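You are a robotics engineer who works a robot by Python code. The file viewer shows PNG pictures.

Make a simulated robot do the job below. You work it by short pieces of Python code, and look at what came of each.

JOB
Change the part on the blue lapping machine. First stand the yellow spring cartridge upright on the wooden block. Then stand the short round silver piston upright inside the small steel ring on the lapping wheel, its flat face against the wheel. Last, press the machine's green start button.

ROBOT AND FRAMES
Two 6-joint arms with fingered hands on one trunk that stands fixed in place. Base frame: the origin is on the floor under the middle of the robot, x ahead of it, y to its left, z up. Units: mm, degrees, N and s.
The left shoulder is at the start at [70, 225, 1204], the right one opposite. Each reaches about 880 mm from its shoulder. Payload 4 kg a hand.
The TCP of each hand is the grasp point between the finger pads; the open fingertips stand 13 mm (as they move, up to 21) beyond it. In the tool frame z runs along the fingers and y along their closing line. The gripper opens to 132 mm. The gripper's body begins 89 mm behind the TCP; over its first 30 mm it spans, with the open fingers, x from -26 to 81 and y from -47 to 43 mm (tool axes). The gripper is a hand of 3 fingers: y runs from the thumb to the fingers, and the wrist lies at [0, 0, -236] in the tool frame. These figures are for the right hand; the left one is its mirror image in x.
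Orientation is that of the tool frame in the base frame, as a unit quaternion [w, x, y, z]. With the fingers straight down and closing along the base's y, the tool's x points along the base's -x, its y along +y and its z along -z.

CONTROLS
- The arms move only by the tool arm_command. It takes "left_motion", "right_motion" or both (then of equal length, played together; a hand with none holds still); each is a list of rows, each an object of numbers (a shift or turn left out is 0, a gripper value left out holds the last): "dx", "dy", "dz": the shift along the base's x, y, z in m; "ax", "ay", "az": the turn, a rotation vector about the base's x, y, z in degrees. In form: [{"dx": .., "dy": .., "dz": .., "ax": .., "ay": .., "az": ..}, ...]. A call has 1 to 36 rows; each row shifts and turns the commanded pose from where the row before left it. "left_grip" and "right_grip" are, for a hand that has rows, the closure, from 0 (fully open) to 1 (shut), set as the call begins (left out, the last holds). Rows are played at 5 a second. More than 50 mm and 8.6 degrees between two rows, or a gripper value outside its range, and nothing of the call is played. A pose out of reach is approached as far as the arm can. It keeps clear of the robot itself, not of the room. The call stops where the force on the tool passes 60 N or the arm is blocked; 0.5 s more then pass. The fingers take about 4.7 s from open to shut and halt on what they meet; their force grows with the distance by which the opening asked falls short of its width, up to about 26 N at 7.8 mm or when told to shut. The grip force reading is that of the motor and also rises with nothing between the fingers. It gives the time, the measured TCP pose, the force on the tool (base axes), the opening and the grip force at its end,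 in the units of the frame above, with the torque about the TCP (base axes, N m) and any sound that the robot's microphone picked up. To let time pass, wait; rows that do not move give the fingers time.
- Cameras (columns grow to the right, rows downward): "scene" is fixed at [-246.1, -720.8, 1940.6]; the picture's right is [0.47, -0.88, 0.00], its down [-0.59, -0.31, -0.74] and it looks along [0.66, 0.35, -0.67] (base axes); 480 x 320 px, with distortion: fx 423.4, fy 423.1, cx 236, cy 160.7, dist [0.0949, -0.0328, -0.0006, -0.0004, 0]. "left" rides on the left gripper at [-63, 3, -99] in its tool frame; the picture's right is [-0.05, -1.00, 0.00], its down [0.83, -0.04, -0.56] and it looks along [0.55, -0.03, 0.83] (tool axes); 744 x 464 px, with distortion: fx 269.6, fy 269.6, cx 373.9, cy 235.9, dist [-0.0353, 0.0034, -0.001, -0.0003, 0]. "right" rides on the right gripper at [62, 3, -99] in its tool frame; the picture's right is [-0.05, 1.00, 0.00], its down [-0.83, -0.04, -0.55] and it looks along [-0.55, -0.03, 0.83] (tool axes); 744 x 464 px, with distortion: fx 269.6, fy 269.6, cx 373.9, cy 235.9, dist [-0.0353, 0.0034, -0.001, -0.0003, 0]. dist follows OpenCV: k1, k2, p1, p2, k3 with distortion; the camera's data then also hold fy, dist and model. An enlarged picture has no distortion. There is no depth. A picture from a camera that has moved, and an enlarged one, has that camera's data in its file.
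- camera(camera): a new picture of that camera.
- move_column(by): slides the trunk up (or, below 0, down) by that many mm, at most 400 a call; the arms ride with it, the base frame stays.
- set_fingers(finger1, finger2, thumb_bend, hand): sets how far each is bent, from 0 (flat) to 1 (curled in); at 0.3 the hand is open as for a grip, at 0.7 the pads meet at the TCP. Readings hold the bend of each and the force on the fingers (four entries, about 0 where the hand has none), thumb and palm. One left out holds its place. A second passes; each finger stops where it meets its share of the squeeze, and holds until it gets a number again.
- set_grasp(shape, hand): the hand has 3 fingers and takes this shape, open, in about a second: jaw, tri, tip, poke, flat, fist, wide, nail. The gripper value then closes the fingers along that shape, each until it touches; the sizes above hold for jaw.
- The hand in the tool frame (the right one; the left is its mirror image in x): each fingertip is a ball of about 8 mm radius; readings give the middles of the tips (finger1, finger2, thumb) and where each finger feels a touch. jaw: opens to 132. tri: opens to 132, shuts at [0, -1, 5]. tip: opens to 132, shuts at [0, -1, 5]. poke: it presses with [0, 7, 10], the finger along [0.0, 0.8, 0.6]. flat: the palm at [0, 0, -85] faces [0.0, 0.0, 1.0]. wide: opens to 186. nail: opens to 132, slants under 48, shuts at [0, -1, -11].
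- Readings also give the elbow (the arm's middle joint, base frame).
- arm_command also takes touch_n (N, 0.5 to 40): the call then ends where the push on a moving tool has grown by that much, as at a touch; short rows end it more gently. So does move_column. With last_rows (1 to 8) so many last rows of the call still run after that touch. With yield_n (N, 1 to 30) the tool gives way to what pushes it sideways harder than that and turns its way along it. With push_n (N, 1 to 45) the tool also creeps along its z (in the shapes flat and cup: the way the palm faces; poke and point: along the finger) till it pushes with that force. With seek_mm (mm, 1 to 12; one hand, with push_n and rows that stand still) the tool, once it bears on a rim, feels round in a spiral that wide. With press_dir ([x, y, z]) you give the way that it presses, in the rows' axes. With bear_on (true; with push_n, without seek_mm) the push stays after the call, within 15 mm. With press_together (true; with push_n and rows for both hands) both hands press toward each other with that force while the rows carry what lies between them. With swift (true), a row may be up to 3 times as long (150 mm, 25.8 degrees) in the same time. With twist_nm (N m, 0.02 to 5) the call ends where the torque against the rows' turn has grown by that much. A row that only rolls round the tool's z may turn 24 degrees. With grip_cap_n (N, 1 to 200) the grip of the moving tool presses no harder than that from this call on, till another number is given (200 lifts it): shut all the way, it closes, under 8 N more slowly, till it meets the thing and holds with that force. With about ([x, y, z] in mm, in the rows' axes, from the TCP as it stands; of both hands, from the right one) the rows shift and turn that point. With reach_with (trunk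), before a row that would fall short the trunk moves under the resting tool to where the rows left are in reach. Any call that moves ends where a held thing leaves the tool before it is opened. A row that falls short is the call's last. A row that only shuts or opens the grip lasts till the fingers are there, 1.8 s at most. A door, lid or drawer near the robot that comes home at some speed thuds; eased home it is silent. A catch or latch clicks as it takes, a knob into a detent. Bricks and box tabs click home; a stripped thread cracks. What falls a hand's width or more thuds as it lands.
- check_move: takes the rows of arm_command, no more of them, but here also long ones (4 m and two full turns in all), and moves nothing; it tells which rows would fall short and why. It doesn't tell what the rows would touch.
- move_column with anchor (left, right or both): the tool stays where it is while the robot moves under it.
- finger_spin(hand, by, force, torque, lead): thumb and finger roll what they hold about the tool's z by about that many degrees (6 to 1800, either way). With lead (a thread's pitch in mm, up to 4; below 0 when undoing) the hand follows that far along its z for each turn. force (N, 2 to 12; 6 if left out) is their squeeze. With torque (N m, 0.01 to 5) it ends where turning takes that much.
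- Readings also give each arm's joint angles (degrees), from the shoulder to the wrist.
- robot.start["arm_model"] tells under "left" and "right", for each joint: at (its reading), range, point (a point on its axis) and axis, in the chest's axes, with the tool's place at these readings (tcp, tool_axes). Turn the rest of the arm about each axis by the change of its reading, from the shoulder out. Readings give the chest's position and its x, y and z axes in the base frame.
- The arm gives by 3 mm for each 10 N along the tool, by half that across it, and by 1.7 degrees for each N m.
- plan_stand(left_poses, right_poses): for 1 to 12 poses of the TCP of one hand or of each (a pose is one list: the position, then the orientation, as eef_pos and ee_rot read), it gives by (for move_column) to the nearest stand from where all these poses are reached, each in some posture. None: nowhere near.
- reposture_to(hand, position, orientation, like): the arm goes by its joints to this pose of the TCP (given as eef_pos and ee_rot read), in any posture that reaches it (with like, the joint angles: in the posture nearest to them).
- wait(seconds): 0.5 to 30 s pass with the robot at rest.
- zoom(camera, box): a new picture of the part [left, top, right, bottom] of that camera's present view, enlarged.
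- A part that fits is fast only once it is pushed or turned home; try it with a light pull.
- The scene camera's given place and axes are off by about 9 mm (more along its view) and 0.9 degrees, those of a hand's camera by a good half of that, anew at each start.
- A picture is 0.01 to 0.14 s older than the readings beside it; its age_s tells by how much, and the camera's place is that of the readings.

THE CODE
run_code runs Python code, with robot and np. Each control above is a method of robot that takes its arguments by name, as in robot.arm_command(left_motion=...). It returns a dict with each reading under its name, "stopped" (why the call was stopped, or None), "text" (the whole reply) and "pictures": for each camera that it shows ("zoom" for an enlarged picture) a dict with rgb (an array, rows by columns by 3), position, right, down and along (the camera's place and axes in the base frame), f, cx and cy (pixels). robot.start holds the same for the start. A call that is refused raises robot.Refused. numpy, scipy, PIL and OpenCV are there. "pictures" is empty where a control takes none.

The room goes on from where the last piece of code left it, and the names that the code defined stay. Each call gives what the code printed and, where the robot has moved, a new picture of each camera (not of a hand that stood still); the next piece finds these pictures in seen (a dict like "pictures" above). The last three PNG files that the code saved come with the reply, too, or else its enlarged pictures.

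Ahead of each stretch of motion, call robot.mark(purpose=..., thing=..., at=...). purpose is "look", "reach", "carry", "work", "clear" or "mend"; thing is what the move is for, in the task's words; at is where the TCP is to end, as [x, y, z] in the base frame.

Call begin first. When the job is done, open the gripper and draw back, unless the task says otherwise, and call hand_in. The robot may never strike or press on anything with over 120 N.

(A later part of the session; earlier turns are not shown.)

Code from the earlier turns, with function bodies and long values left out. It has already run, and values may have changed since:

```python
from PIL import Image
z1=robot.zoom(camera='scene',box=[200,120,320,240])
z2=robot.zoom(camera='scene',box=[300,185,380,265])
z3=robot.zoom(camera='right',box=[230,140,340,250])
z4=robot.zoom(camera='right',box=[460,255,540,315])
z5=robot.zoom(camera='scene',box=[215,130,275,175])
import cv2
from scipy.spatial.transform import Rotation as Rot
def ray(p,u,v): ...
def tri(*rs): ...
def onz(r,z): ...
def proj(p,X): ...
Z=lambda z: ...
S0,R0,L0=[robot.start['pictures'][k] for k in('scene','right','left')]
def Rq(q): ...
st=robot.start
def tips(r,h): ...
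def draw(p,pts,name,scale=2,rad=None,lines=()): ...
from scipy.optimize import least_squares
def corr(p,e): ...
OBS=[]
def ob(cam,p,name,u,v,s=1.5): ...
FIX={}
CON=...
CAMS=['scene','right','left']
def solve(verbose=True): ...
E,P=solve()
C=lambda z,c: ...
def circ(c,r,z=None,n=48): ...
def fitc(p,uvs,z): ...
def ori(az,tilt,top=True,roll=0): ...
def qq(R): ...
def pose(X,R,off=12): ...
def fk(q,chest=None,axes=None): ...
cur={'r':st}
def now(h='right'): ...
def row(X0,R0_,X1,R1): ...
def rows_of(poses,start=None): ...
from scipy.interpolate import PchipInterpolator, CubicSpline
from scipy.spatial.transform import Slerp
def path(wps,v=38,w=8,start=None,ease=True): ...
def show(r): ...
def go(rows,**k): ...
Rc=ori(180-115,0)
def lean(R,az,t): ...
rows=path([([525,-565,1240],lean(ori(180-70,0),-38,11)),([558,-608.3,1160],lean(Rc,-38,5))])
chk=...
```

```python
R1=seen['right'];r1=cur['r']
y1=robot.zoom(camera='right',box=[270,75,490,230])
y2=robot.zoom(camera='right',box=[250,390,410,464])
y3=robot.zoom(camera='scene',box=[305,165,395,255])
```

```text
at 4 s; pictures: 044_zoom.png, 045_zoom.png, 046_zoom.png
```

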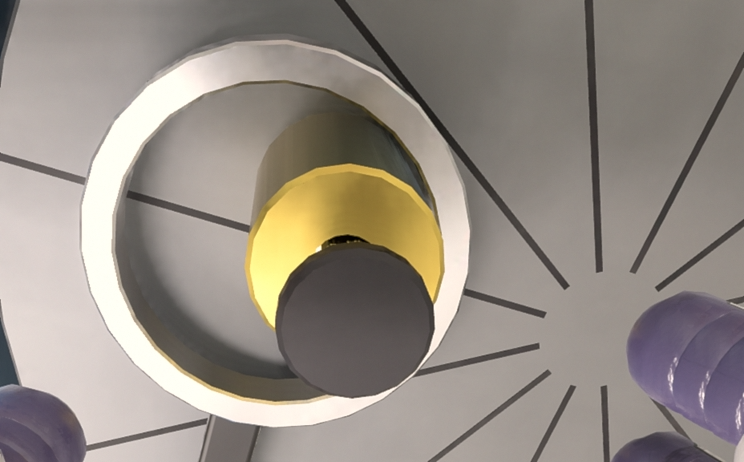

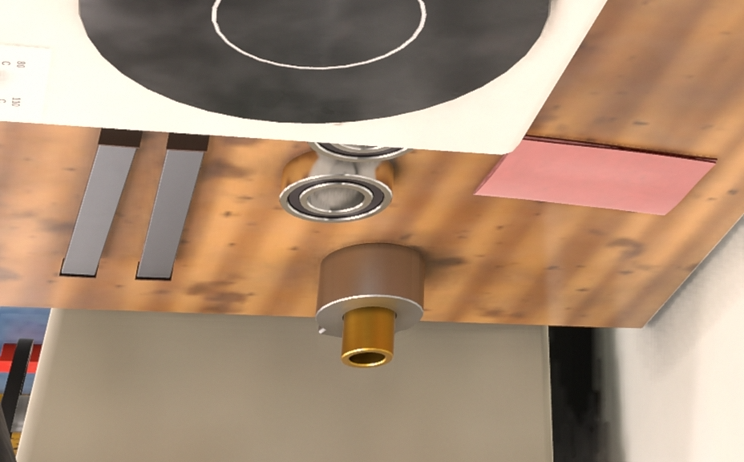

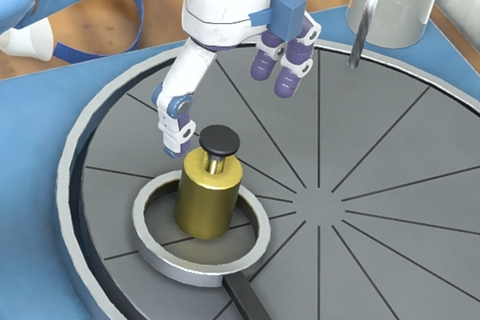

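```python
OBS[:]=[o for o in OBS if o[2] not in('cap','btop','ring')]
for i,X in enumerate(tips(r1,'right')): FIX['a%d'%i]=X
ob('scene',Z(y3),'a0',261,70,1.5);ob('scene',Z(y3),'a1',285,87,1.5)
ob('right',R1,'a0',489,193,2);ob('right',R1,'a1',477,238,2);ob('right',R1,'a2',262,225,2)
ob('right',Z(y1),'wc',602,331,1.5)
for k,(u,v) in {0:(253,127),4:(664,28),5:(654,143),8:(463,311),9:(392,312),10:(326,287)}.items(): ob('right',R1,'sp%d'%k,u,v,1)
CIR=[]
def oc(cam,p,name,rad,uvs,s=1.5): CIR.append((cam,p,name,rad,np.array(uvs,float),s))
oc('right',Z(z3),'ring','ro',[(225,190),(350,87),(501,235),(430,341),(262,285),(455,135),(262,115)],2)
oc('right',Z(z3),'ring','ri',[(247,195),(345,112),(479,240),(440,314),(275,270),(440,155)],2)
oc('scene',Z(z2),'ring','ro',[(159,160),(314,178),(240,227),(200,114),(185,207),(295,140)])
oc('scene',Z(z2),'ring','ri',[(172,160),(301,178),(240,217),(205,123)])
oc('right',Z(y1),'ring','ro',[(81,230),(270,40),(470,235),(280,427),(140,378),(125,105),(420,105)],2)
oc('right',Z(y1),'ring','ri',[(113,235),(275,81),(270,404),(160,353),(150,135),(385,125)],2)
oc('right',Z(z3),'btop','rb',[(288,305),(340,261),(412,322),(385,368),(390,280)])
oc('scene',Z(z2),'btop','rb',[(216,106),(282,113),(248,133),(230,87)])
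oc('right',Z(y1),'btop','rb',[(246,258),(350,164),(444,265),(280,188),(412,188),(260,310)])
oc('right',Z(z3),'cap','rc',[(274,352),(366,362),(318,317),(322,398)])
oc('scene',Z(z2),'cap','rc',[(234,75),(280,79),(256,60),(256,94)])
oc('right',Z(y1),'cap','rc',[(275,325),(435,320),(355,246),(355,398)])
INIT={n:P[n] for n in P};RAD={'ro':51,'ri':43,'rb':22,'rc':15,'rp':31,'rh':10}
def nrm(p,uvs):
    if p.get('dist') is not None:
        K=np.array([[p['f'],0,p['cx']],[0,p.get('fy',p['f']),p['cy']],[0,0,1]])
        return cv2.undistortPoints(np.array(uvs,float)[:,None],K,np.array(p['dist']))[:,0]
    return (np.array(uvs,float)-[p['cx'],p['cy']])/p['f']
def solve(verbose=True):
    names=sorted({o[2] for o in OBS+CIR if o[2] not in FIX and not o[2].startswith('sp')});rn=sorted({o[3] for o in CIR})
    x0=[np.zeros(18),[182,np.radians(135)]]
    for n in names: x0.append(INIT[n] if n in INIT else tri(*[ray(o[1],o[3],o[4]) for o in OBS if o[2]==n])[0])
    x0=np.concatenate(x0+[[RAD[k] for k in rn]])
    def unpack(x):
        E={c:x[6*i:6*i+6] for i,c in enumerate(CAMS)};P=dict(FIX)
        for i,n in enumerate(names): P[n]=x[20+3*i:23+3*i]
        for i,n in enumerate(rn): P[n]=x[20+3*len(names)+i]
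        for k in range(12):
            a=x[19]-np.radians(30*k);P['sp%d'%k]=P['wc']+x[18]*np.array([np.cos(a),np.sin(a),0])
        return E,P
    def res(x):
        E,P=unpack(x);r=[];cache={}
        def cc(c,p):
            if id(p) not in cache: cache[id(p)]=corr(p,E[c])
            return cache[id(p)]
        for c,p,n,u,v,s in OBS: r.append((proj(cc(c,p),P[n])[0]-[u,v])/s)
        for c,p,n,rad,uvs,s in CIR:
            q=cc(c,p);xy=nrm(p,uvs);d=xy[:,:1]*q['right']+xy[:,1:]*q['down']+q['along']
            t=(P[n][2]-q['position'][2])/d[:,2];X=q['position']+d*t[:,None]
            r.append((np.linalg.norm(X[:,:2]-P[n][:2],axis=1)-P[rad])*p['f']/t/s)
        r.append(E['scene']/[6,6,10,.6,.6,.6])
        for c in CAMS[1:]: r.append(E[c]/[3,3,5,.35,.35,.35])
        for f in CON: r.append(np.atleast_1d(f(P)))
        return np.concatenate(r)
    s=least_squares(res,x0,loss='soft_l1',f_scale=1.5,x_scale='jac');E,P=unpack(s.x)
    sd=np.sqrt(np.diag(np.linalg.pinv(s.jac.T@s.jac)))
    for c in CAMS: print(c,E[c].round(2))
    print('R,phi',s.x[18].round(1),np.degrees(s.x[19]).round(1),'cost',round(s.cost,1),len(s.fun),{n:float(P[n].round(1)) for n in rn})
    for i,n in enumerate(names): print(n,P[n].round(1),sd[20+3*i:23+3*i].round(1))
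    for i,o in enumerate(OBS):
        if np.abs(s.fun[2*i:2*i+2]).max()>1.8: print('  resid',o[0],o[2],(s.fun[2*i:2*i+2]*o[5]).round(1))
    return E,P
E,P=solve()
```

```text
scene [  5.91   3.35 -10.98   0.85  -0.66  -0.16]
right [ 0.9   1.3   0.53 -0.12 -0.26 -0.66]
left [ 1.13 -0.31  0.13 -0.04  0.51 -0.28]
R,phi 182.1 134.9 cost 43.1 221 {'rb': 21.7, 'rc': 15.1, 'ri': 43.1, 'ro': 51.6}
bFL [ 734.  -201.5  919.6] [2.2 1.3 2.4]
bNL [ 656.9 -144.5  919.4] [1.9 1.3 2.4]
bNR [ 562.6 -270.9  919.5] [1.5 1.  2.4]
bNRb [ 563.  -270.4  862.5] [1.6 1.1 3. ]
btop [ 559.8 -609.2 1089.6] [0.3 0.4 1. ]
cap [ 559.6 -609.3 1120.6] [0.4 0.4 0.9]
green [ 528.4 -374.3  942.9] [1.4 0.8 2.4]
piston [ 883.1 -144.1  897.4] [10.9  6.2 11.2]
red [ 485.5 -416.6  943.1] [1.3 0.8 2.4]
ring [ 540.5 -612.2 1050.9] [0.3 0.4 1. ]
wc [ 614.7 -686.5 1032.1] [0.4 0.6 1.1]
  resid scene sp7 [-3.  -0.2]
  resid right a0 [-1.3 -4. ]
  resid right a2 [-2.4 -4.3]
at 4 s; pictures: none, as the robot has not moved
```

```python
robot.mark(purpose='reach',thing='yellow spring cartridge',at=[560,-609.4,1079])
r=go(path([([560,-609.4,1079],Rc)],v=20))
```

```text
stopped None
time_s: 5.9
right_eef_pos: [559.8, -607.4, 1077.9]
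right_ee_rot: [0.002, 0.844, 0.536, -0.001]
right_force: [0.6, 0.4, 1.0]
right_torque: [-0.01, -0.02, -0.01]
right_opening: 80.5
right_grip_force: 0.0
right_shape: jaw
right_bend: [0.45, 0.45, 0.46]
right_finger forces: [0.0, 0.0, 0.0, 0.0, 0.0, 0.0]
right_fingertips: [[11.9, 49.1, 5.4], [-12.3, 49.0, 4.8], [1.2, -50.4, 4.0]]
right_joint angles: [133.9, 42.5, 0.0, 45.4, -27.9, -80.1, -3.7]
right_elbow: [263.6, -442.3, 1348.2]
right joints allow a turn about the tool's z of: [180.0, -160.0]
trunk travel left (down, up): [-737.0, 103.0]
chest position: [23.3, -0.7, 1204.0]
chest axes: [[0.9998, 0.0001, -0.0191], [-0.0001, 1.0, 0.0], [0.0191, 0.0, 0.9998]]
at 6 s; pictures: scene, right
```

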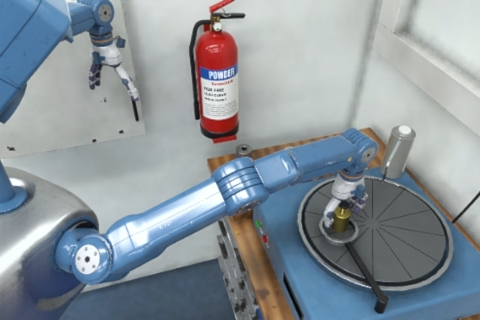

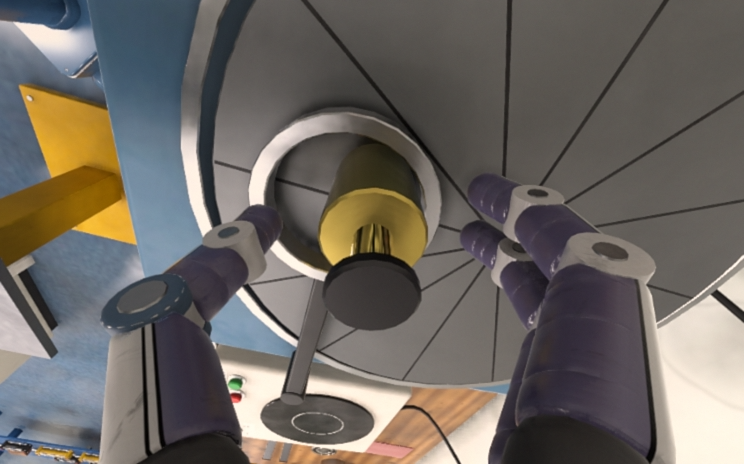

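```python
R2=seen['right'];r2=cur['r']
q=corr(R2,E['right'])
draw(q,[],'a.png',scale=1.6,lines=[circ(P['btop'],P['rb']),circ(P['cap'],P['rc']),circ(P['ring'],P['ri']),circ(P['ring'],P['ro'])])
r=go([dict(dy=-.001),dict(dy=-.001)]+[{}]*7,right_grip=1.0)
```

```text
stopped None
time_s: 9.8
right_eef_pos: [560.5, -610.8, 1078.1]
right_ee_rot: [0.003, 0.844, 0.537, -0.001]
right_force: [0.1, 0.2, -0.2]
right_mean force: [-0.65, 0.45, 0.0]
right_torque: [-0.01, 0.02, 0.0]
right_opening: 35.3
right_grip_force: 26.4
right_shape: jaw
right_bend: [0.6, 0.6, 0.59]
right_finger forces: [13.2, 12.2, 0.0, 0.0, 25.6, 0.0]
right_fingertips: [[11.6, 25.3, 4.8], [-11.8, 24.2, 4.9], [-0.7, -27.8, 4.1]]
right_touch: [[10.1, 19.4, 4.5], [-8.6, 20.0, 5.6], [-1.8, -21.2, 3.7]]
right_joint angles: [133.3, 42.4, 0.0, 44.4, -27.5, -80.3, -4.2]
right_elbow: [264.2, -440.6, 1344.9]
right joints allow a turn about the tool's z of: [180.0, -160.0]
trunk travel left (down, up): [-737.0, 103.0]
chest position: [23.4, -0.8, 1204.0]
chest axes: [[0.9998, 0.0, -0.0192], [0.0, 1.0, 0.0001], [0.0192, -0.0001, 0.9998]]
at 10 s; pictures: scene, right, a.png
```

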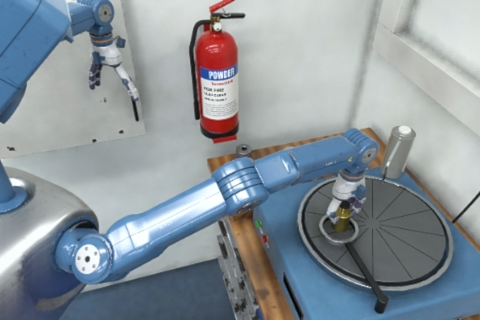

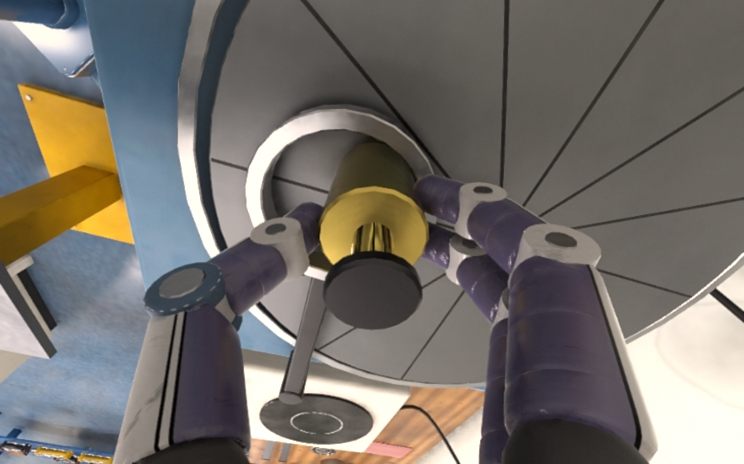

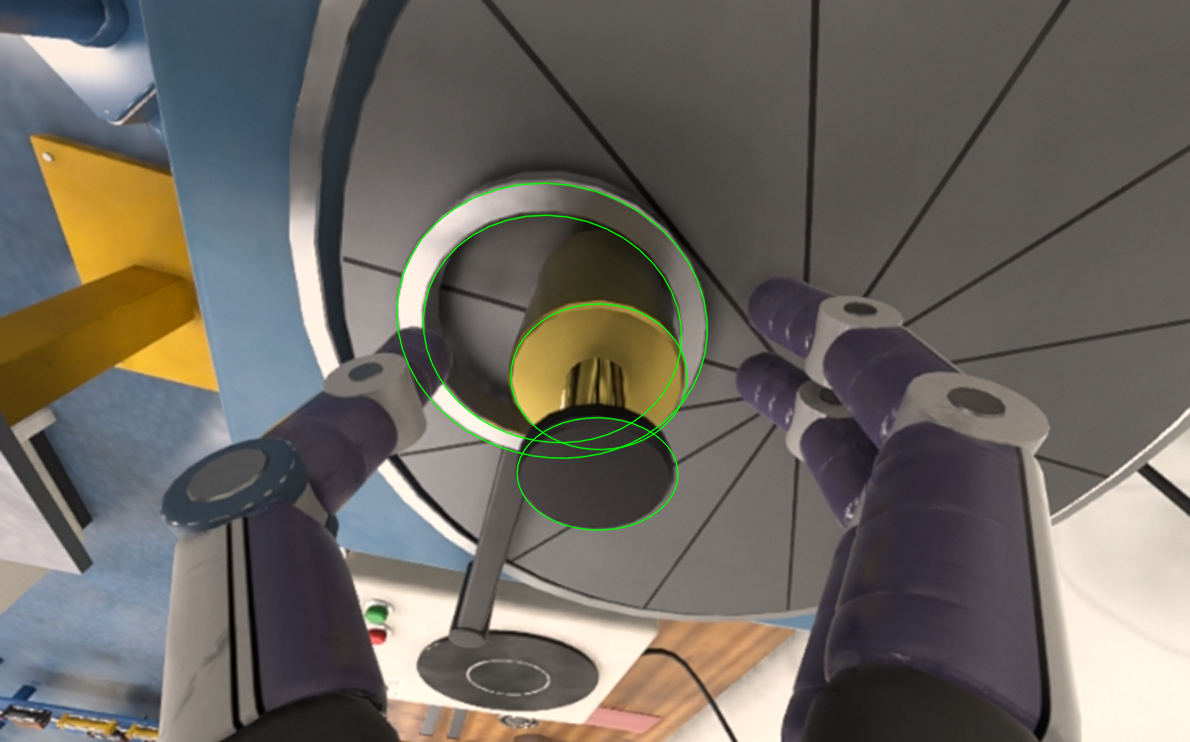

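```python
Rb=ori(5,0)
rows=path([([560.5,-610.5,1100],Rc),([560,-602,1132],Rc),([598,-440,1142],ori(38,0)),([642,-246,1125],Rb)],v=36)
chk=robot.check_move(right_motion=rows);print(len(rows),chk['text'])
print([round(r_['dz']*1000) for r_ in rows],[round(r_['dy']*1000) for r_ in rows])
if 'every row' in chk['text']:
    robot.mark(purpose='carry',thing='yellow spring cartridge',at=[642,-246,965.5])
    r=go(rows)
```

```text
13 every row is in reach
right fingertips at the last pose, as now bent (base frame): [[656.0, -270.0, 1121.0], [632.0, -271.0, 1121.0], [639.0, -219.0, 1122.0]]
[18, 36, 5, 3, 2, 1, 0, -1, -2, -3, -4, -5, -3] [0, 8, 20, 32, 40, 41, 37, 34, 34, 34, 34, 34, 17]
stopped None
time_s: 12.9
right_eef_pos: [640.8, -244.9, 1125.5]
right_ee_rot: [0.003, 0.999, 0.044, -0.002]
right_force: [1.0, -0.3, -2.9]
right_torque: [0.03, 0.02, -0.02]
right_opening: 35.3
right_grip_force: 25.9
right_shape: jaw
right_bend: [0.6, 0.6, 0.59]
right_finger forces: [13.2, 12.2, 0.1, 0.1, 25.3, 0.0]
right_fingertips: [[11.6, 25.3, 4.8], [-11.8, 24.2, 4.9], [-0.7, -27.8, 4.1]]
right_touch: [[9.5, 20.8, 4.8], [-8.9, 20.1, 5.1], [-0.5, -20.8, 3.8]]
right_joint angles: [139.5, 2.2, 0.0, 65.1, -2.2, -73.5, 84.1]
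right_elbow: [302.0, -239.6, 1430.4]
right joints allow a turn about the tool's z of: [80.0, -250.0]
trunk travel left (down, up): [-737.0, 103.0]
chest position: [23.7, -1.1, 1203.9]
chest axes: [[0.9998, 0.0001, -0.0194], [0.0, 1.0, 0.0004], [0.0194, -0.0004, 0.9998]]
at 13 s; pictures: scene, right
```

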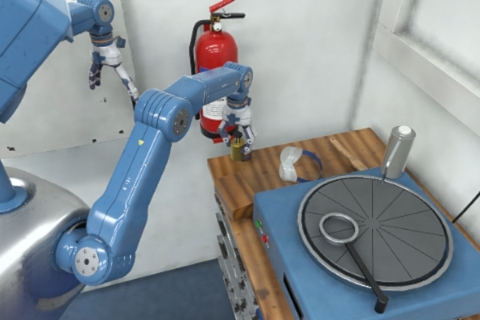

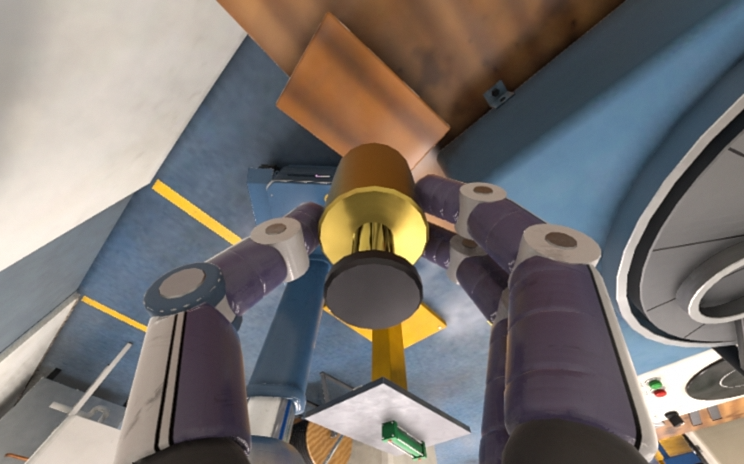

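```python
R3=seen['right']
oc('right',R2,'ring','ro',np.array([(399,315),(545,182),(706,330),(450,425)])/1.6,1)
oc('right',R2,'cap','rc',np.array([(517,472),(675,472),(596,529),(596,417)])/1.6,1)
ob('right',R3,'bFL',329,12,1);ob('right',R3,'bNL',276,104,1)
INIT.update({n:P[n] for n in P})
E,P=solve()
print('FR',onz(ray(corr(R3,E['right']),450,127),P['bNL'][2]))
print('centre',(P['bFL']+P['bNR'])/2)
q=corr(L0,E['left']);print('wall foot',onz(ray(q,226,148),0),onz(ray(q,325,30),0))
q=corr(R3,E['right']);print('wall foot',onz(ray(q,153,181),0),onz(ray(q,245,37),0))
y4=robot.zoom(camera='right',box=[250,0,520,180])
```

```text
scene [  5.31   3.41 -10.92   0.85  -0.62  -0.16]
right [ 1.01  1.37  0.55 -0.11 -0.29 -0.65]
left [ 1.44 -0.27  0.3  -0.03  0.52 -0.26]
R,phi 182.1 134.9 cost 50.2 233 {'rb': 21.7, 'rc': 15.1, 'ri': 43.1, 'ro': 51.6}
bFL [ 734.1 -202.3  919.8] [0.7 0.8 1.5]
bNL [ 656.8 -144.9  919.7] [0.7 0.8 1.5]
bNR [ 562.5 -271.1  919.8] [0.8 0.8 1.5]
bNRb [ 562.9 -270.6  862.8] [1.  0.9 2.2]
btop [ 559.8 -609.2 1089.6] [0.3 0.3 0.9]
cap [ 559.6 -609.4 1120.6] [0.3 0.3 0.7]
green [ 528.3 -374.5  943.2] [0.9 0.7 1.7]
piston [ 882.  -145.1  898.6] [ 9.4  5.6 10. ]
red [ 485.5 -416.8  943.4] [0.9 0.7 1.7]
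ring [ 540.4 -612.3 1051.1] [0.3 0.3 0.9]
wc [ 614.7 -686.6 1032.1] [0.4 0.5 1. ]
  resid scene sp7 [-3.1 -0.2]
  resid right a0 [-1.4 -4.2]
  resid right a2 [-2.5 -4.4]
FR [ 641.7 -329.1  919.7]
centre [ 648.2830865  -236.70596531  919.79292334]
wall foot [167.8 828.1  -0. ] [682.9 311.2   0. ]
wall foot [151.  825.3   0. ] [745.4 240.1   0. ]
at 13 s; pictures: 054_zoom.png
```

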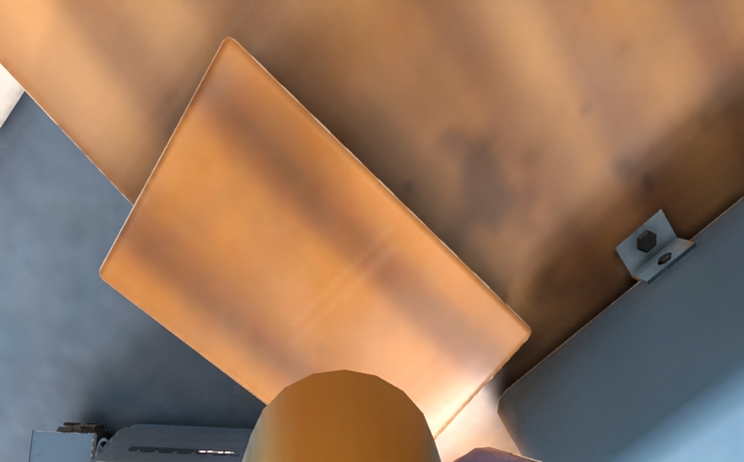

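```python
r=robot.move_column(by=-135);cur['r']=r;show(r)
X,R=now()
if r['stopped'] is None and 982<X[2]<1000:
    rows=rows_of([([642.5,-244.5,X[2]-5],Rb)])+[dict(dz=-.005)]*int((X[2]-5-970)/5)+[dict(dz=-.002)]*7
    r=go(rows,touch_n=3.5)
```

```text
stopped None
time_s: 15.1
right_eef_pos: [640.7, -246.1, 990.1]
right_ee_rot: [0.003, 0.999, 0.044, -0.002]
right_force: [0.8, 0.2, -3.6]
right_torque: [-0.01, 0.0, 0.0]
right_opening: 35.3
right_grip_force: 25.5
right_shape: jaw
right_bend: [0.6, 0.6, 0.59]
right_finger forces: [13.2, 12.3, 0.1, 0.0, 25.2, 0.0]
right_fingertips: [[11.6, 25.3, 4.8], [-11.8, 24.2, 4.9], [-0.7, -27.8, 4.1]]
right_touch: [[9.8, 20.1, 4.7], [-9.0, 19.4, 4.4], [-1.4, -20.9, 4.2]]
right_joint angles: [139.1, 2.3, 0.0, 64.2, -2.1, -73.9, 83.9]
right_elbow: [302.6, -237.2, 1293.7]
trunk travel left (down, up): [-602.0, 238.0]
chest position: [20.2, -0.3, 1070.3]
chest axes: [[0.9998, 0.0, -0.0191], [0.0, 1.0, 0.0001], [0.0191, -0.0001, 0.9998]]
stopped stopped in row 8 (right hand): the force on the tool changed by as much as was asked; the commanded pose now lies on the row's line, as far along as the tool got
time_s: 17.2
right_eef_pos: [643.9, -244.1, 968.2]
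right_ee_rot: [-0.003, 0.999, 0.045, -0.001]
right_force: [0.2, 0.4, -1.8]
right_torque: [-0.05, 0.0, -0.04]
right_opening: 35.3
right_grip_force: 26.6
right_shape: jaw
right_bend: [0.6, 0.6, 0.59]
right_finger forces: [13.2, 12.4, 0.0, 0.1, 25.3, 0.0]
right_fingertips: [[11.6, 25.3, 4.8], [-11.8, 24.2, 4.9], [-0.7, -27.8, 4.1]]
right_touch: [[9.6, 19.4, 5.0], [-9.3, 20.2, 5.3], [-1.2, -21.1, 3.9]]
right_joint angles: [137.7, 2.5, 0.0, 65.8, -1.6, -70.8, 83.6]
right_elbow: [308.2, -239.7, 1290.1]
right joints allow a turn about the tool's z of: [80.0, -250.0]
trunk travel left (down, up): [-603.0, 237.0]
chest position: [20.5, -0.3, 1070.2]
chest axes: [[0.9998, 0.0, -0.0193], [0.0, 1.0, 0.0001], [0.0193, -0.0001, 0.9998]]
stopped in row 8 (right hand): the force on the tool changed by as much as was asked; the commanded pose now lies on the row's line, as far along as the tool got
at 17 s; pictures: scene, right, left
```

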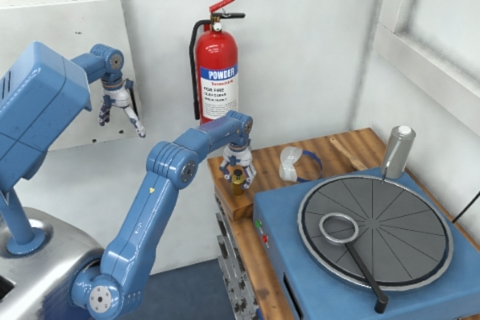

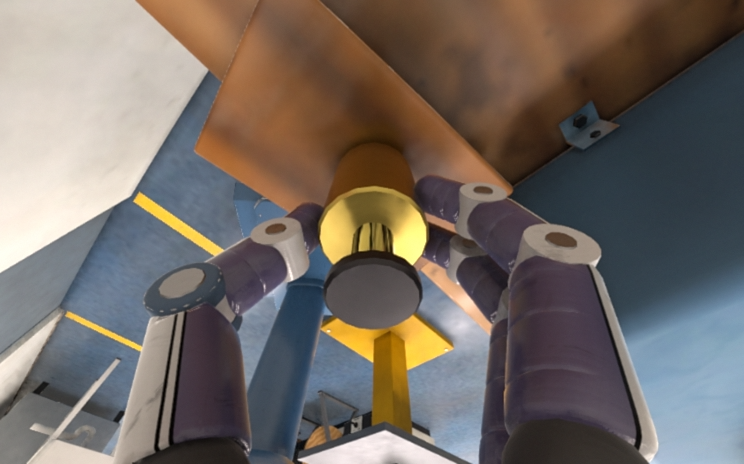

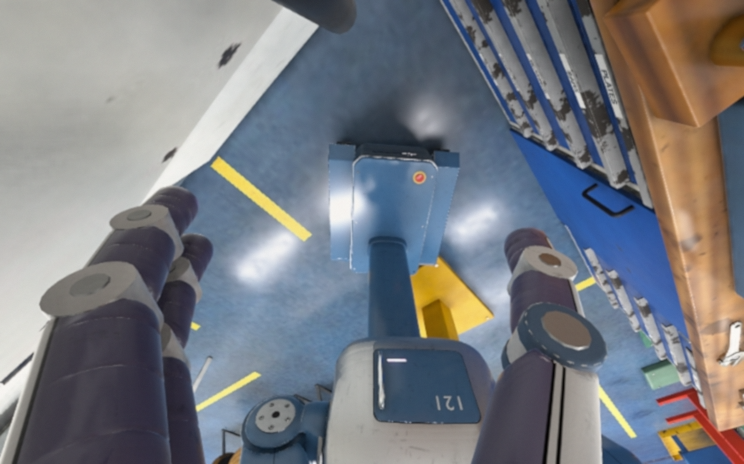

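```python
R4=seen['right'];L4=seen['left']
y5=robot.zoom(camera='left',box=[640,0,744,130])
y6=robot.zoom(camera='scene',box=[170,0,290,160])
y7=robot.zoom(camera='scene',box=[205,150,275,215])
print('hose',tri(ray(corr(L0,E['left']),353,35),ray(corr(L4,E['left']),338,16),ray(corr(S0,E['scene']),197,116)))
print('bracket',tri(ray(C(z5,'scene'),180,37),ray(C(z4,'right'),529,313)))
q=corr(S0,E['scene'])
for s in (800,850,900):
    for uv in ((216,40),(220,125),(238,135),(238,110)):
        o,d=ray(q,*uv);t=(s-o[0]-o[1])/(d[0]+d[1]);print(s,uv,(o+t*d).round())
```

```text
hose (array([ 647.7,   67.6, 1120.7]), [68.8, 68.4, 137.2])
bracket (array([ 814.3, -153.2, 1005.8]), [6.4, 6.4])
800 (216, 40) [ 854.  -54. 1336.]
800 (220, 125) [856. -56. 998.]
800 (238, 135) [ 906. -106.  935.]
800 (238, 110) [ 906. -106. 1052.]
850 (216, 40) [ 885.  -35. 1319.]
850 (220, 125) [887. -37. 971.]
850 (238, 135) [938. -88. 906.]
850 (238, 110) [ 939.  -89. 1027.]
900 (216, 40) [ 916.  -16. 1302.]
900 (220, 125) [918. -18. 945.]
900 (238, 135) [971. -71. 878.]
900 (238, 110) [ 971.  -71. 1002.]
at 17 s; pictures: 058_zoom.png, 059_zoom.png, 060_zoom.png
```

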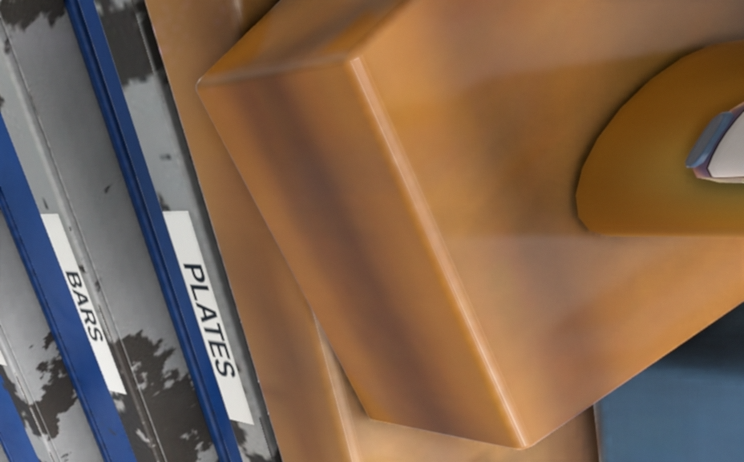

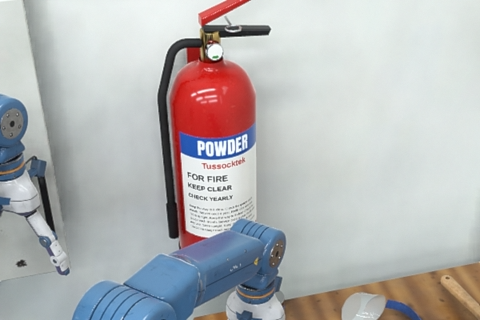

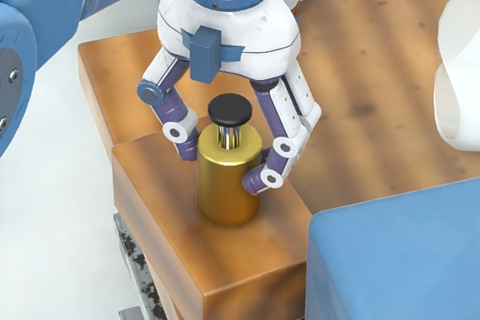

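```python
im=R0['rgb'][330:464,630:744];Image.fromarray(cv2.resize(np.ascontiguousarray(im).astype(np.uint8),None,fx=5,fy=5,interpolation=cv2.INTER_CUBIC)).save('a.png')
qs=C(y6,'scene');qr=corr(R0,E['right'])
def l2(q,u,v):
    o,d=ray(q,u,v);d2=d[:2]/np.linalg.norm(d[:2]);return o[:2],np.array([-d2[1],d2[0]])
for uv in ((665,368),(700,405),(744,452)):
    Ls=[(l2(qs,256,150),1),(l2(qs,173,150),-1),(l2(qr,*uv),-1)]
    A=np.array([[n[0],n[1],-s] for (o,n),s in Ls]);b=np.array([n@o for (o,n),s in Ls]);print(np.linalg.solve(A,b).round())
for a in ((180,37),(180,68)):
    for b in ((529,313),(556,359),(560,294)): print(a,b,tri(ray(C(z5,'scene'),*a),ray(C(z4,'right'),*b)))
print('rod',tri(ray(corr(L0,E['left']),353,35),ray(corr(L4,E['left']),338,16),ray(corr(S0,E['scene']),137,120)))
```

```text
[854. -55.  71.]
[855. -54.  71.]
[857. -52.  71.]
(180, 37) (529, 313) (array([ 814.3, -153.2, 1005.8]), [6.4, 6.4])
(180, 37) (556, 359) (array([ 865.5, -121.5,  966.9]), [0.3, 0.3])
(180, 37) (560, 294) (array([ 761.8, -180.6, 1052.9]), [4.9, 4.9])
(180, 68) (529, 313) (array([ 863.1, -122.4,  948.4]), [0.7, 0.7])
(180, 68) (556, 359) (array([ 890.2, -105.7,  932.8]), [8.3, 8.3])
(180, 68) (560, 294) (array([ 797.4, -157.6, 1008.4]), [1.9, 1.9])
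rod (array([ 611.5,  124. , 1112.9]), [2.4, 2.7, 3.7])
at 17 s; pictures: a.png
```

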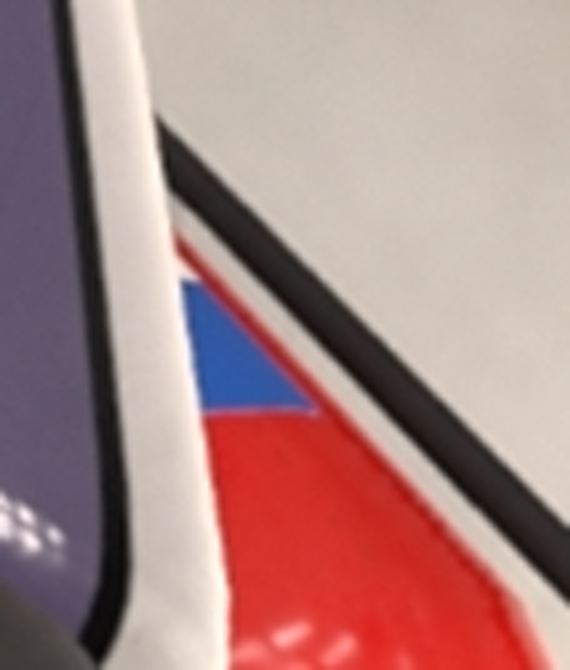

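```python
print('\n'.join(l for l in cur['r']['text'].split('\n') if l.startswith('left_')))
y8=robot.zoom(camera='scene',box=[90,60,170,145])
y9=robot.zoom(camera='left',box=[120,0,420,220])
print(L0['position'],L4['position'])
```

```text
left_eef_pos: [532.5, 109.2, 1138.6]
left_ee_rot: [-0.001, -0.004, 1.0, 0.0]
left_force: [0.4, -0.4, -0.3]
left_torque: [0.0, -0.02, -0.01]
left_opening: 131.8
left_grip_force: 0.1
left_shape: jaw
left_bend: [0.3, 0.3, 0.3]
left_finger forces: [0.0, 0.0, 0.0, 0.1, 0.0, 0.0]
left_fingertips: [[-11.9, 74.1, 4.8], [12.1, 73.7, 5.7], [-0.1, -75.2, 3.5]]
left_joint angles: [162.8, -14.9, 0.0, 72.4, 14.2, -88.8, 94.9]
left_elbow: [191.9, 138.9, 1358.9]
[ 596.9  111.5 1374.7] [ 596.6  112.4 1238.1]
at 17 s; pictures: 061_zoom.png, 062_zoom.png
```

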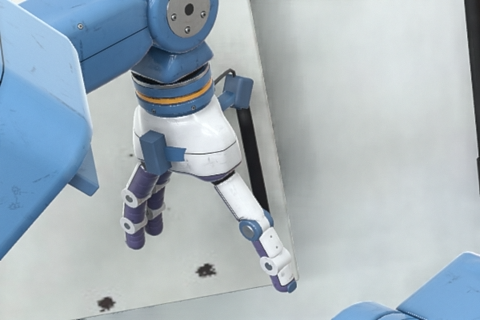

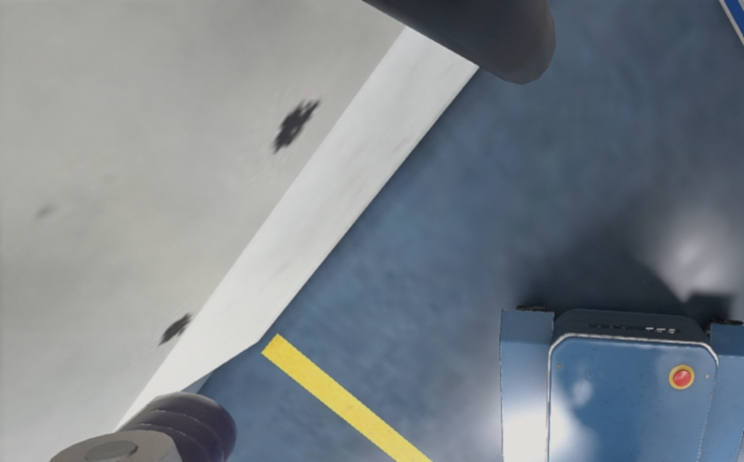

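```python
import os
print(sorted(f for f in os.listdir('.') if f.endswith('.png')))
y10=robot.zoom(camera='scene',box=[185,95,285,200])
y11=robot.zoom(camera='scene',box=[185,20,250,100])
```

```text
['a.png', 'b.png', 'c.png']
at 17 s; pictures: 063_zoom.png, 064_zoom.png
```

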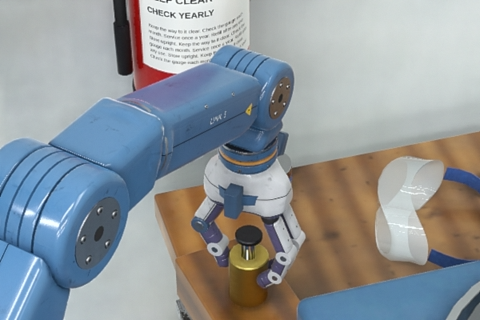

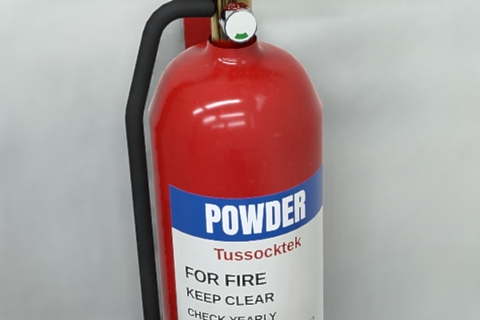

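```python
def tool_pt(p,r,u,v,x):
    o,d=ray(corr(p,E['right']),u,v);Rr=Rq(r['right_ee_rot']).inv()
    o=Rr.apply(o-np.array(r['right_eef_pos']));d=Rr.apply(d);return (o+d*(x-o[0])/d[0]).round()
for nm,pts_ in (('132',[(575,194),(609,250),(182,233),(158,290)]),('80',[(538,193),(609,250),(228,232),(141,297)]),('35',[(482,190),(560,239),(275,228),(181,283)])):
    print(nm,[tool_pt(R0,st,*uv,x) for uv,x in zip(pts_,(22,23,11,15))])
q=C(z1,'scene')
print('goggles',[onz(ray(q,*uv),863) for uv in ((293,150),(325,165),(293,110),(405,130))])
print('bench corner',onz(ray(C(y10,'scene'),155,193),863),onz(ray(q,470,30),863))
q=C(y10,'scene');X,R=now();W=X+R.apply([0,0,-236]);el=np.array(cur['r']['right_elbow'])
draw(q,[W],'a.png',rad=40,lines=[np.array([X,W,el])])
```

```text
132 [array([ 22.,  68., -18.]), array([ 23.,  56., -49.]), array([ 11., -71., -17.]), array([ 15., -55., -51.])]
80 [array([ 22.,  56., -16.]), array([ 23.,  56., -49.]), array([ 11., -53., -17.]), array([ 15., -58., -53.])]
35 [array([ 22.,  38., -12.]), array([ 23.,  47., -44.]), array([ 11., -36., -15.]), array([ 15., -50., -48.])]
goggles [array([ 839.2, -318.8,  863. ]), array([ 832.3, -370. ,  863. ]), array([ 917.2, -284.1,  863. ]), array([ 952.6, -442.5,  863. ])]
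bench corner [798.8 -26.2 863. ] [1225.6 -452.5  863. ]
at 17 s; pictures: a.png
```

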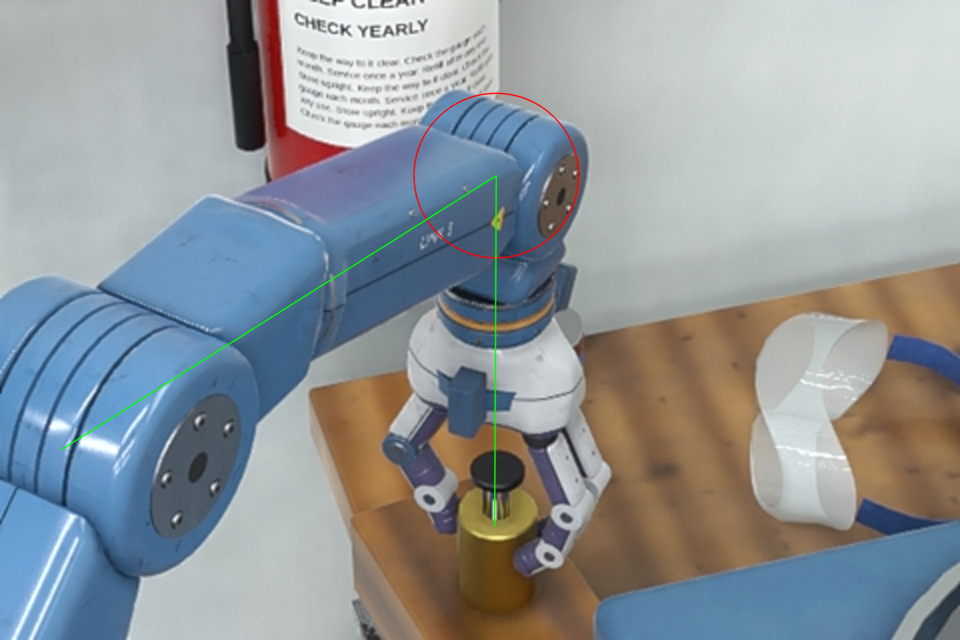

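```python
def hand_spheres(yf=50,yt=-51):
    S=[]
    def seg(a,b,r,n=5):
        for t in np.linspace(0,1,n): S.append([*(np.array(a)*(1-t)+np.array(b)*t),r])
    j1=lambda y:np.interp(abs(y),[8,25,49,74,100],[24,38,56,68,88]);j2=lambda y:np.interp(abs(y),[8,25,49,74,100],[40,47,57,57,68])
    for x in (12,-12):
        seg([x,yf,5],[x,j1(yf),-15],8.5);seg([x,j1(yf),-15],[x,j2(yf),-48],10.5);seg([x,j2(yf),-48],[x,30,-88],12)
    seg([0,yt,4],[0,-j1(yt),-16],9.5);seg([0,-j1(yt),-16],[0,-j2(yt),-51],11.5);S.append([0,-j2(yt),-51,16]);seg([0,-j2(yt),-51],[0,-32,-90],13)
    for y in (-20,0,17): seg([0,y,-110],[0,y,-140],29,3)
    seg([-38,0,-102],[-38,0,-120],12,2)
    seg([66,3,-102],[66,3,-120],19,2)
    seg([0,0,-150],[0,0,-236],33);S.append([0,0,-236,44])
    return np.array(S)
def dcyl(p,c,r,z0,z1):
    a=np.linalg.norm(p[:,:2]-c,axis=1)-r;b=np.maximum(z0-p[:,2],p[:,2]-z1)
    return np.hypot(np.maximum(a,0),np.maximum(b,0))+np.minimum(np.maximum(a,b),0)
def dbox(p,o,az,lo,hi):
    l=Rot.from_euler('z',-az,degrees=True).apply(p-[o[0],o[1],0]);d=np.maximum(np.array(lo)-l,l-np.array(hi))
    return np.linalg.norm(np.maximum(d,0),axis=1)+np.minimum(d.max(1),0)
OB={'ext':lambda p:dcyl(p,[855,-54],71,975,1400),'lip':lambda p:dbox(p,[864,-122],45,[0,0,947],[200,100,968]),
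    'cart':lambda p:np.minimum(dcyl(p,[644,-244],22,920,980),dcyl(p,[644,-244],15,980,1012)),
    'block':lambda p:dbox(p,P['bNR'],53.2,[0,-97,860],[158,0,922]),'bench':lambda p:p[:,2]-864,
    'mach':lambda p:dbox(p,[597,-322],-45,[0,-520,860],[520,0,1005])}
def clear(X,R,yf=50,yt=-51,sh=(91,-225,1070)):
    S=hand_spheres(yf,yt);p=np.array(X)+R.apply(S[:,:3]);rad=S[:,3]
    W=np.array(X)+R.apply([0,0,-236]);sh=np.array(sh,float);L=np.linalg.norm(W-sh)
    el=(W+sh)/2+[0,0,.8*np.sqrt(max(321**2-L*L/4,0))]
    f=np.array([W+(el-W)*t for t in np.linspace(.1,1,10)]);p=np.r_[p,f];rad=np.r_[rad,np.linspace(34,48,10)]
    o={k:int(round((g(p)-rad).min())) for k,g in OB.items()};o['reach']=int(L);return o
G=np.array([882,-145,892.])
for az in (5,10,15,20):
    for t in (48,52,58):
        R=ori(az,t);print(az,t,clear(G-R.apply([0,0,5]),R),clear(G-R.apply([0,-25,5]),R,25,-75))
def walk(rows,start=None):
    X,R=start or now();o=[]
    for r_ in rows:
        X=X+1000*np.array([r_.get(k,0) for k in('dx','dy','dz')]);R=Rot.from_rotvec([r_.get(k,0) for k in('ax','ay','az')],degrees=True)*R;o.append((X,R))
    return o
rows=[dict(dz=-.0007),{},{},{}]+path([([644,-244,1000],Rb),([650,-242,1046],ori(5,6)),([700,-212,1052],ori(8,30)),([755,-180,1015],ori(10,48))],v=30)
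cl=[clear(*p) for p in walk(rows)[7:]];print({k:min(c[k] for c in cl) for k in cl[0]})
chk=robot.check_move(right_motion=rows);print(len(rows),chk['text'])
if 'every row' in chk['text'] and min(c['cart'] for c in cl)>8 and min(c['ext'] for c in cl)>25:
    robot.mark(purpose='clear',thing='yellow spring cartridge',at=[650,-242,1046])
    r=go(rows[:4],right_grip=0.36)
    robot.mark(purpose='reach',thing='short round silver piston',at=[878,-146,895])
    r=go(rows[4:])
```

```text
5 48 {'ext': -1, 'lip': 1, 'cart': 49, 'block': 49, 'bench': 11, 'mach': 131, 'reach': 616} {'ext': 19, 'lip': 7, 'cart': 34, 'block': 34, 'bench': 11, 'mach': 113, 'reach': 616}
5 52 {'ext': 5, 'lip': 5, 'cart': 42, 'block': 44, 'bench': 10, 'mach': 127, 'reach': 605} {'ext': 23, 'lip': 10, 'cart': 24, 'block': 28, 'bench': 10, 'mach': 108, 'reach': 605}
5 58 {'ext': 13, 'lip': 10, 'cart': 30, 'block': 33, 'bench': 9, 'mach': 122, 'reach': 592} {'ext': 30, 'lip': 16, 'cart': 9, 'block': 20, 'bench': 9, 'mach': 102, 'reach': 592}
10 48 {'ext': 6, 'lip': 2, 'cart': 39, 'block': 42, 'bench': 11, 'mach': 120, 'reach': 616} {'ext': 23, 'lip': 10, 'cart': 27, 'block': 33, 'bench': 11, 'mach': 102, 'reach': 619}
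10 52 {'ext': 11, 'lip': 6, 'cart': 30, 'block': 37, 'bench': 10, 'mach': 115, 'reach': 606} {'ext': 28, 'lip': 13, 'cart': 16, 'block': 26, 'bench': 10, 'mach': 96, 'reach': 609}
10 58 {'ext': 17, 'lip': 11, 'cart': 15, 'block': 30, 'bench': 9, 'mach': 107, 'reach': 593} {'ext': 35, 'lip': 19, 'cart': -3, 'block': 18, 'bench': 9, 'mach': 88, 'reach': 596}
15 48 {'ext': 12, 'lip': 5, 'cart': 31, 'block': 38, 'bench': 11, 'mach': 109, 'reach': 619} {'ext': 26, 'lip': 13, 'cart': 21, 'block': 35, 'bench': 11, 'mach': 90, 'reach': 624}
15 52 {'ext': 16, 'lip': 8, 'cart': 20, 'block': 31, 'bench': 10, 'mach': 102, 'reach': 609} {'ext': 30, 'lip': 17, 'cart': 11, 'block': 28, 'bench': 10, 'mach': 84, 'reach': 614}
15 58 {'ext': 21, 'lip': 14, 'cart': 3, 'block': 24, 'bench': 9, 'mach': 93, 'reach': 596} {'ext': 37, 'lip': 22, 'cart': -11, 'block': 20, 'bench': 9, 'mach': 74, 'reach': 602}
20 48 {'ext': 16, 'lip': 9, 'cart': 24, 'block': 35, 'bench': 11, 'mach': 97, 'reach': 623} {'ext': 29, 'lip': 17, 'cart': 17, 'block': 40, 'bench': 11, 'mach': 78, 'reach': 631}
20 52 {'ext': 20, 'lip': 12, 'cart': 13, 'block': 28, 'bench': 10, 'mach': 90, 'reach': 613} {'ext': 33, 'lip': 20, 'cart': 9, 'block': 33, 'bench': 10, 'mach': 73, 'reach': 621}
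20 58 {'ext': 25, 'lip': 18, 'cart': -8, 'block': 20, 'bench': 9, 'mach': 79, 'reach': 601} {'ext': 38, 'lip': 25, 'cart': -13, 'block': 26, 'bench': 9, 'mach': 61, 'reach': 609}
{'ext': 49, 'lip': 87, 'cart': 32, 'block': 79, 'bench': 130, 'mach': 60, 'reach': 502}
14 every row is in reach
right fingertips at the last pose, as now bent (base frame): [[770.0, -203.0, 1020.0], [754.0, -205.0, 1002.0], [753.0, -153.0, 1011.0]]
stopped None
time_s: 19.0
right_eef_pos: [642.7, -244.2, 968.3]
right_ee_rot: [-0.003, 0.999, 0.046, -0.002]
right_force: [0.2, -1.0, -1.3]
right_mean force: [-0.06, -0.36, 0.3]
right_torque: [0.02, -0.01, 0.02]
right_opening: 83.9
right_grip_force: 0.1
right_shape: jaw
right_bend: [0.45, 0.45, 0.45]
right_finger forces: [0.0, 0.1, 0.0, 0.1, 0.0, 0.0]
right_fingertips: [[12.5, 50.1, 6.3], [-12.7, 49.6, 5.7], [0.0, -51.1, 3.8]]
right_joint angles: [137.6, 2.5, 0.0, 66.0, -1.5, -70.6, 83.6]
right_elbow: [308.5, -236.8, 1285.1]
right joints allow a turn about the tool's z of: [80.0, -250.0]
trunk travel left (down, up): [-603.0, 237.0]
chest position: [20.3, -0.2, 1070.2]
chest axes: [[0.9998, 0.0, -0.0192], [0.0, 1.0, 0.0], [0.0192, 0.0, 0.9998]]
stopped None
time_s: 21.5
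right_eef_pos: [754.3, -179.8, 1012.6]
right_ee_rot: [-0.035, 0.911, 0.076, 0.403]
right_force: [0.8, -0.4, 0.2]
right_torque: [0.04, 0.0, 0.04]
right_opening: 83.9
right_grip_force: 0.0
right_shape: jaw
right_bend: [0.44, 0.45, 0.45]
right_finger forces: [0.0, 0.1, 0.0, 0.0, 0.1, 0.1]
right_fingertips: [[12.5, 50.1, 6.3], [-12.7, 49.6, 5.7], [0.0, -51.1, 3.8]]
right_joint angles: [146.7, -2.4, 0.0, 87.9, 37.3, -12.5, 49.3]
right_elbow: [271.6, -209.9, 1321.2]
right joints allow a turn about the tool's z of: [120.0, -220.0]
trunk travel left (down, up): [-603.0, 237.0]
chest position: [20.2, -0.2, 1070.2]
chest axes: [[0.9998, 0.0, -0.0191], [0.0, 1.0, 0.0], [0.0191, 0.0, 0.9998]]
at 21 s; pictures: scene, right
```

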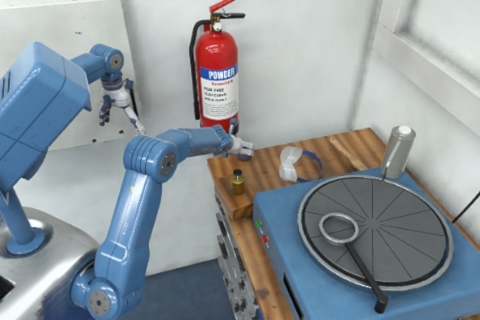

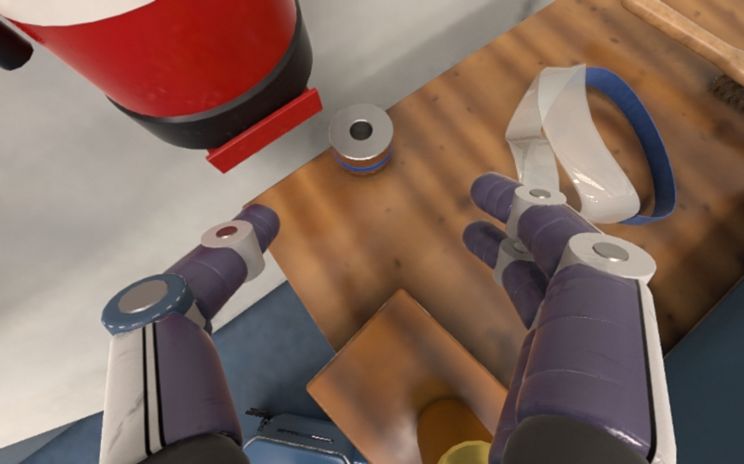

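```python
R5=seen['right'];r5=cur['r']
x1=robot.zoom(camera='right',box=[280,75,430,185])
x2=robot.zoom(camera='right',box=[60,0,360,190])
x3=robot.zoom(camera='scene',box=[200,105,280,200])
```

```text
at 21 s; pictures: 069_zoom.png, 070_zoom.png, 071_zoom.png
```

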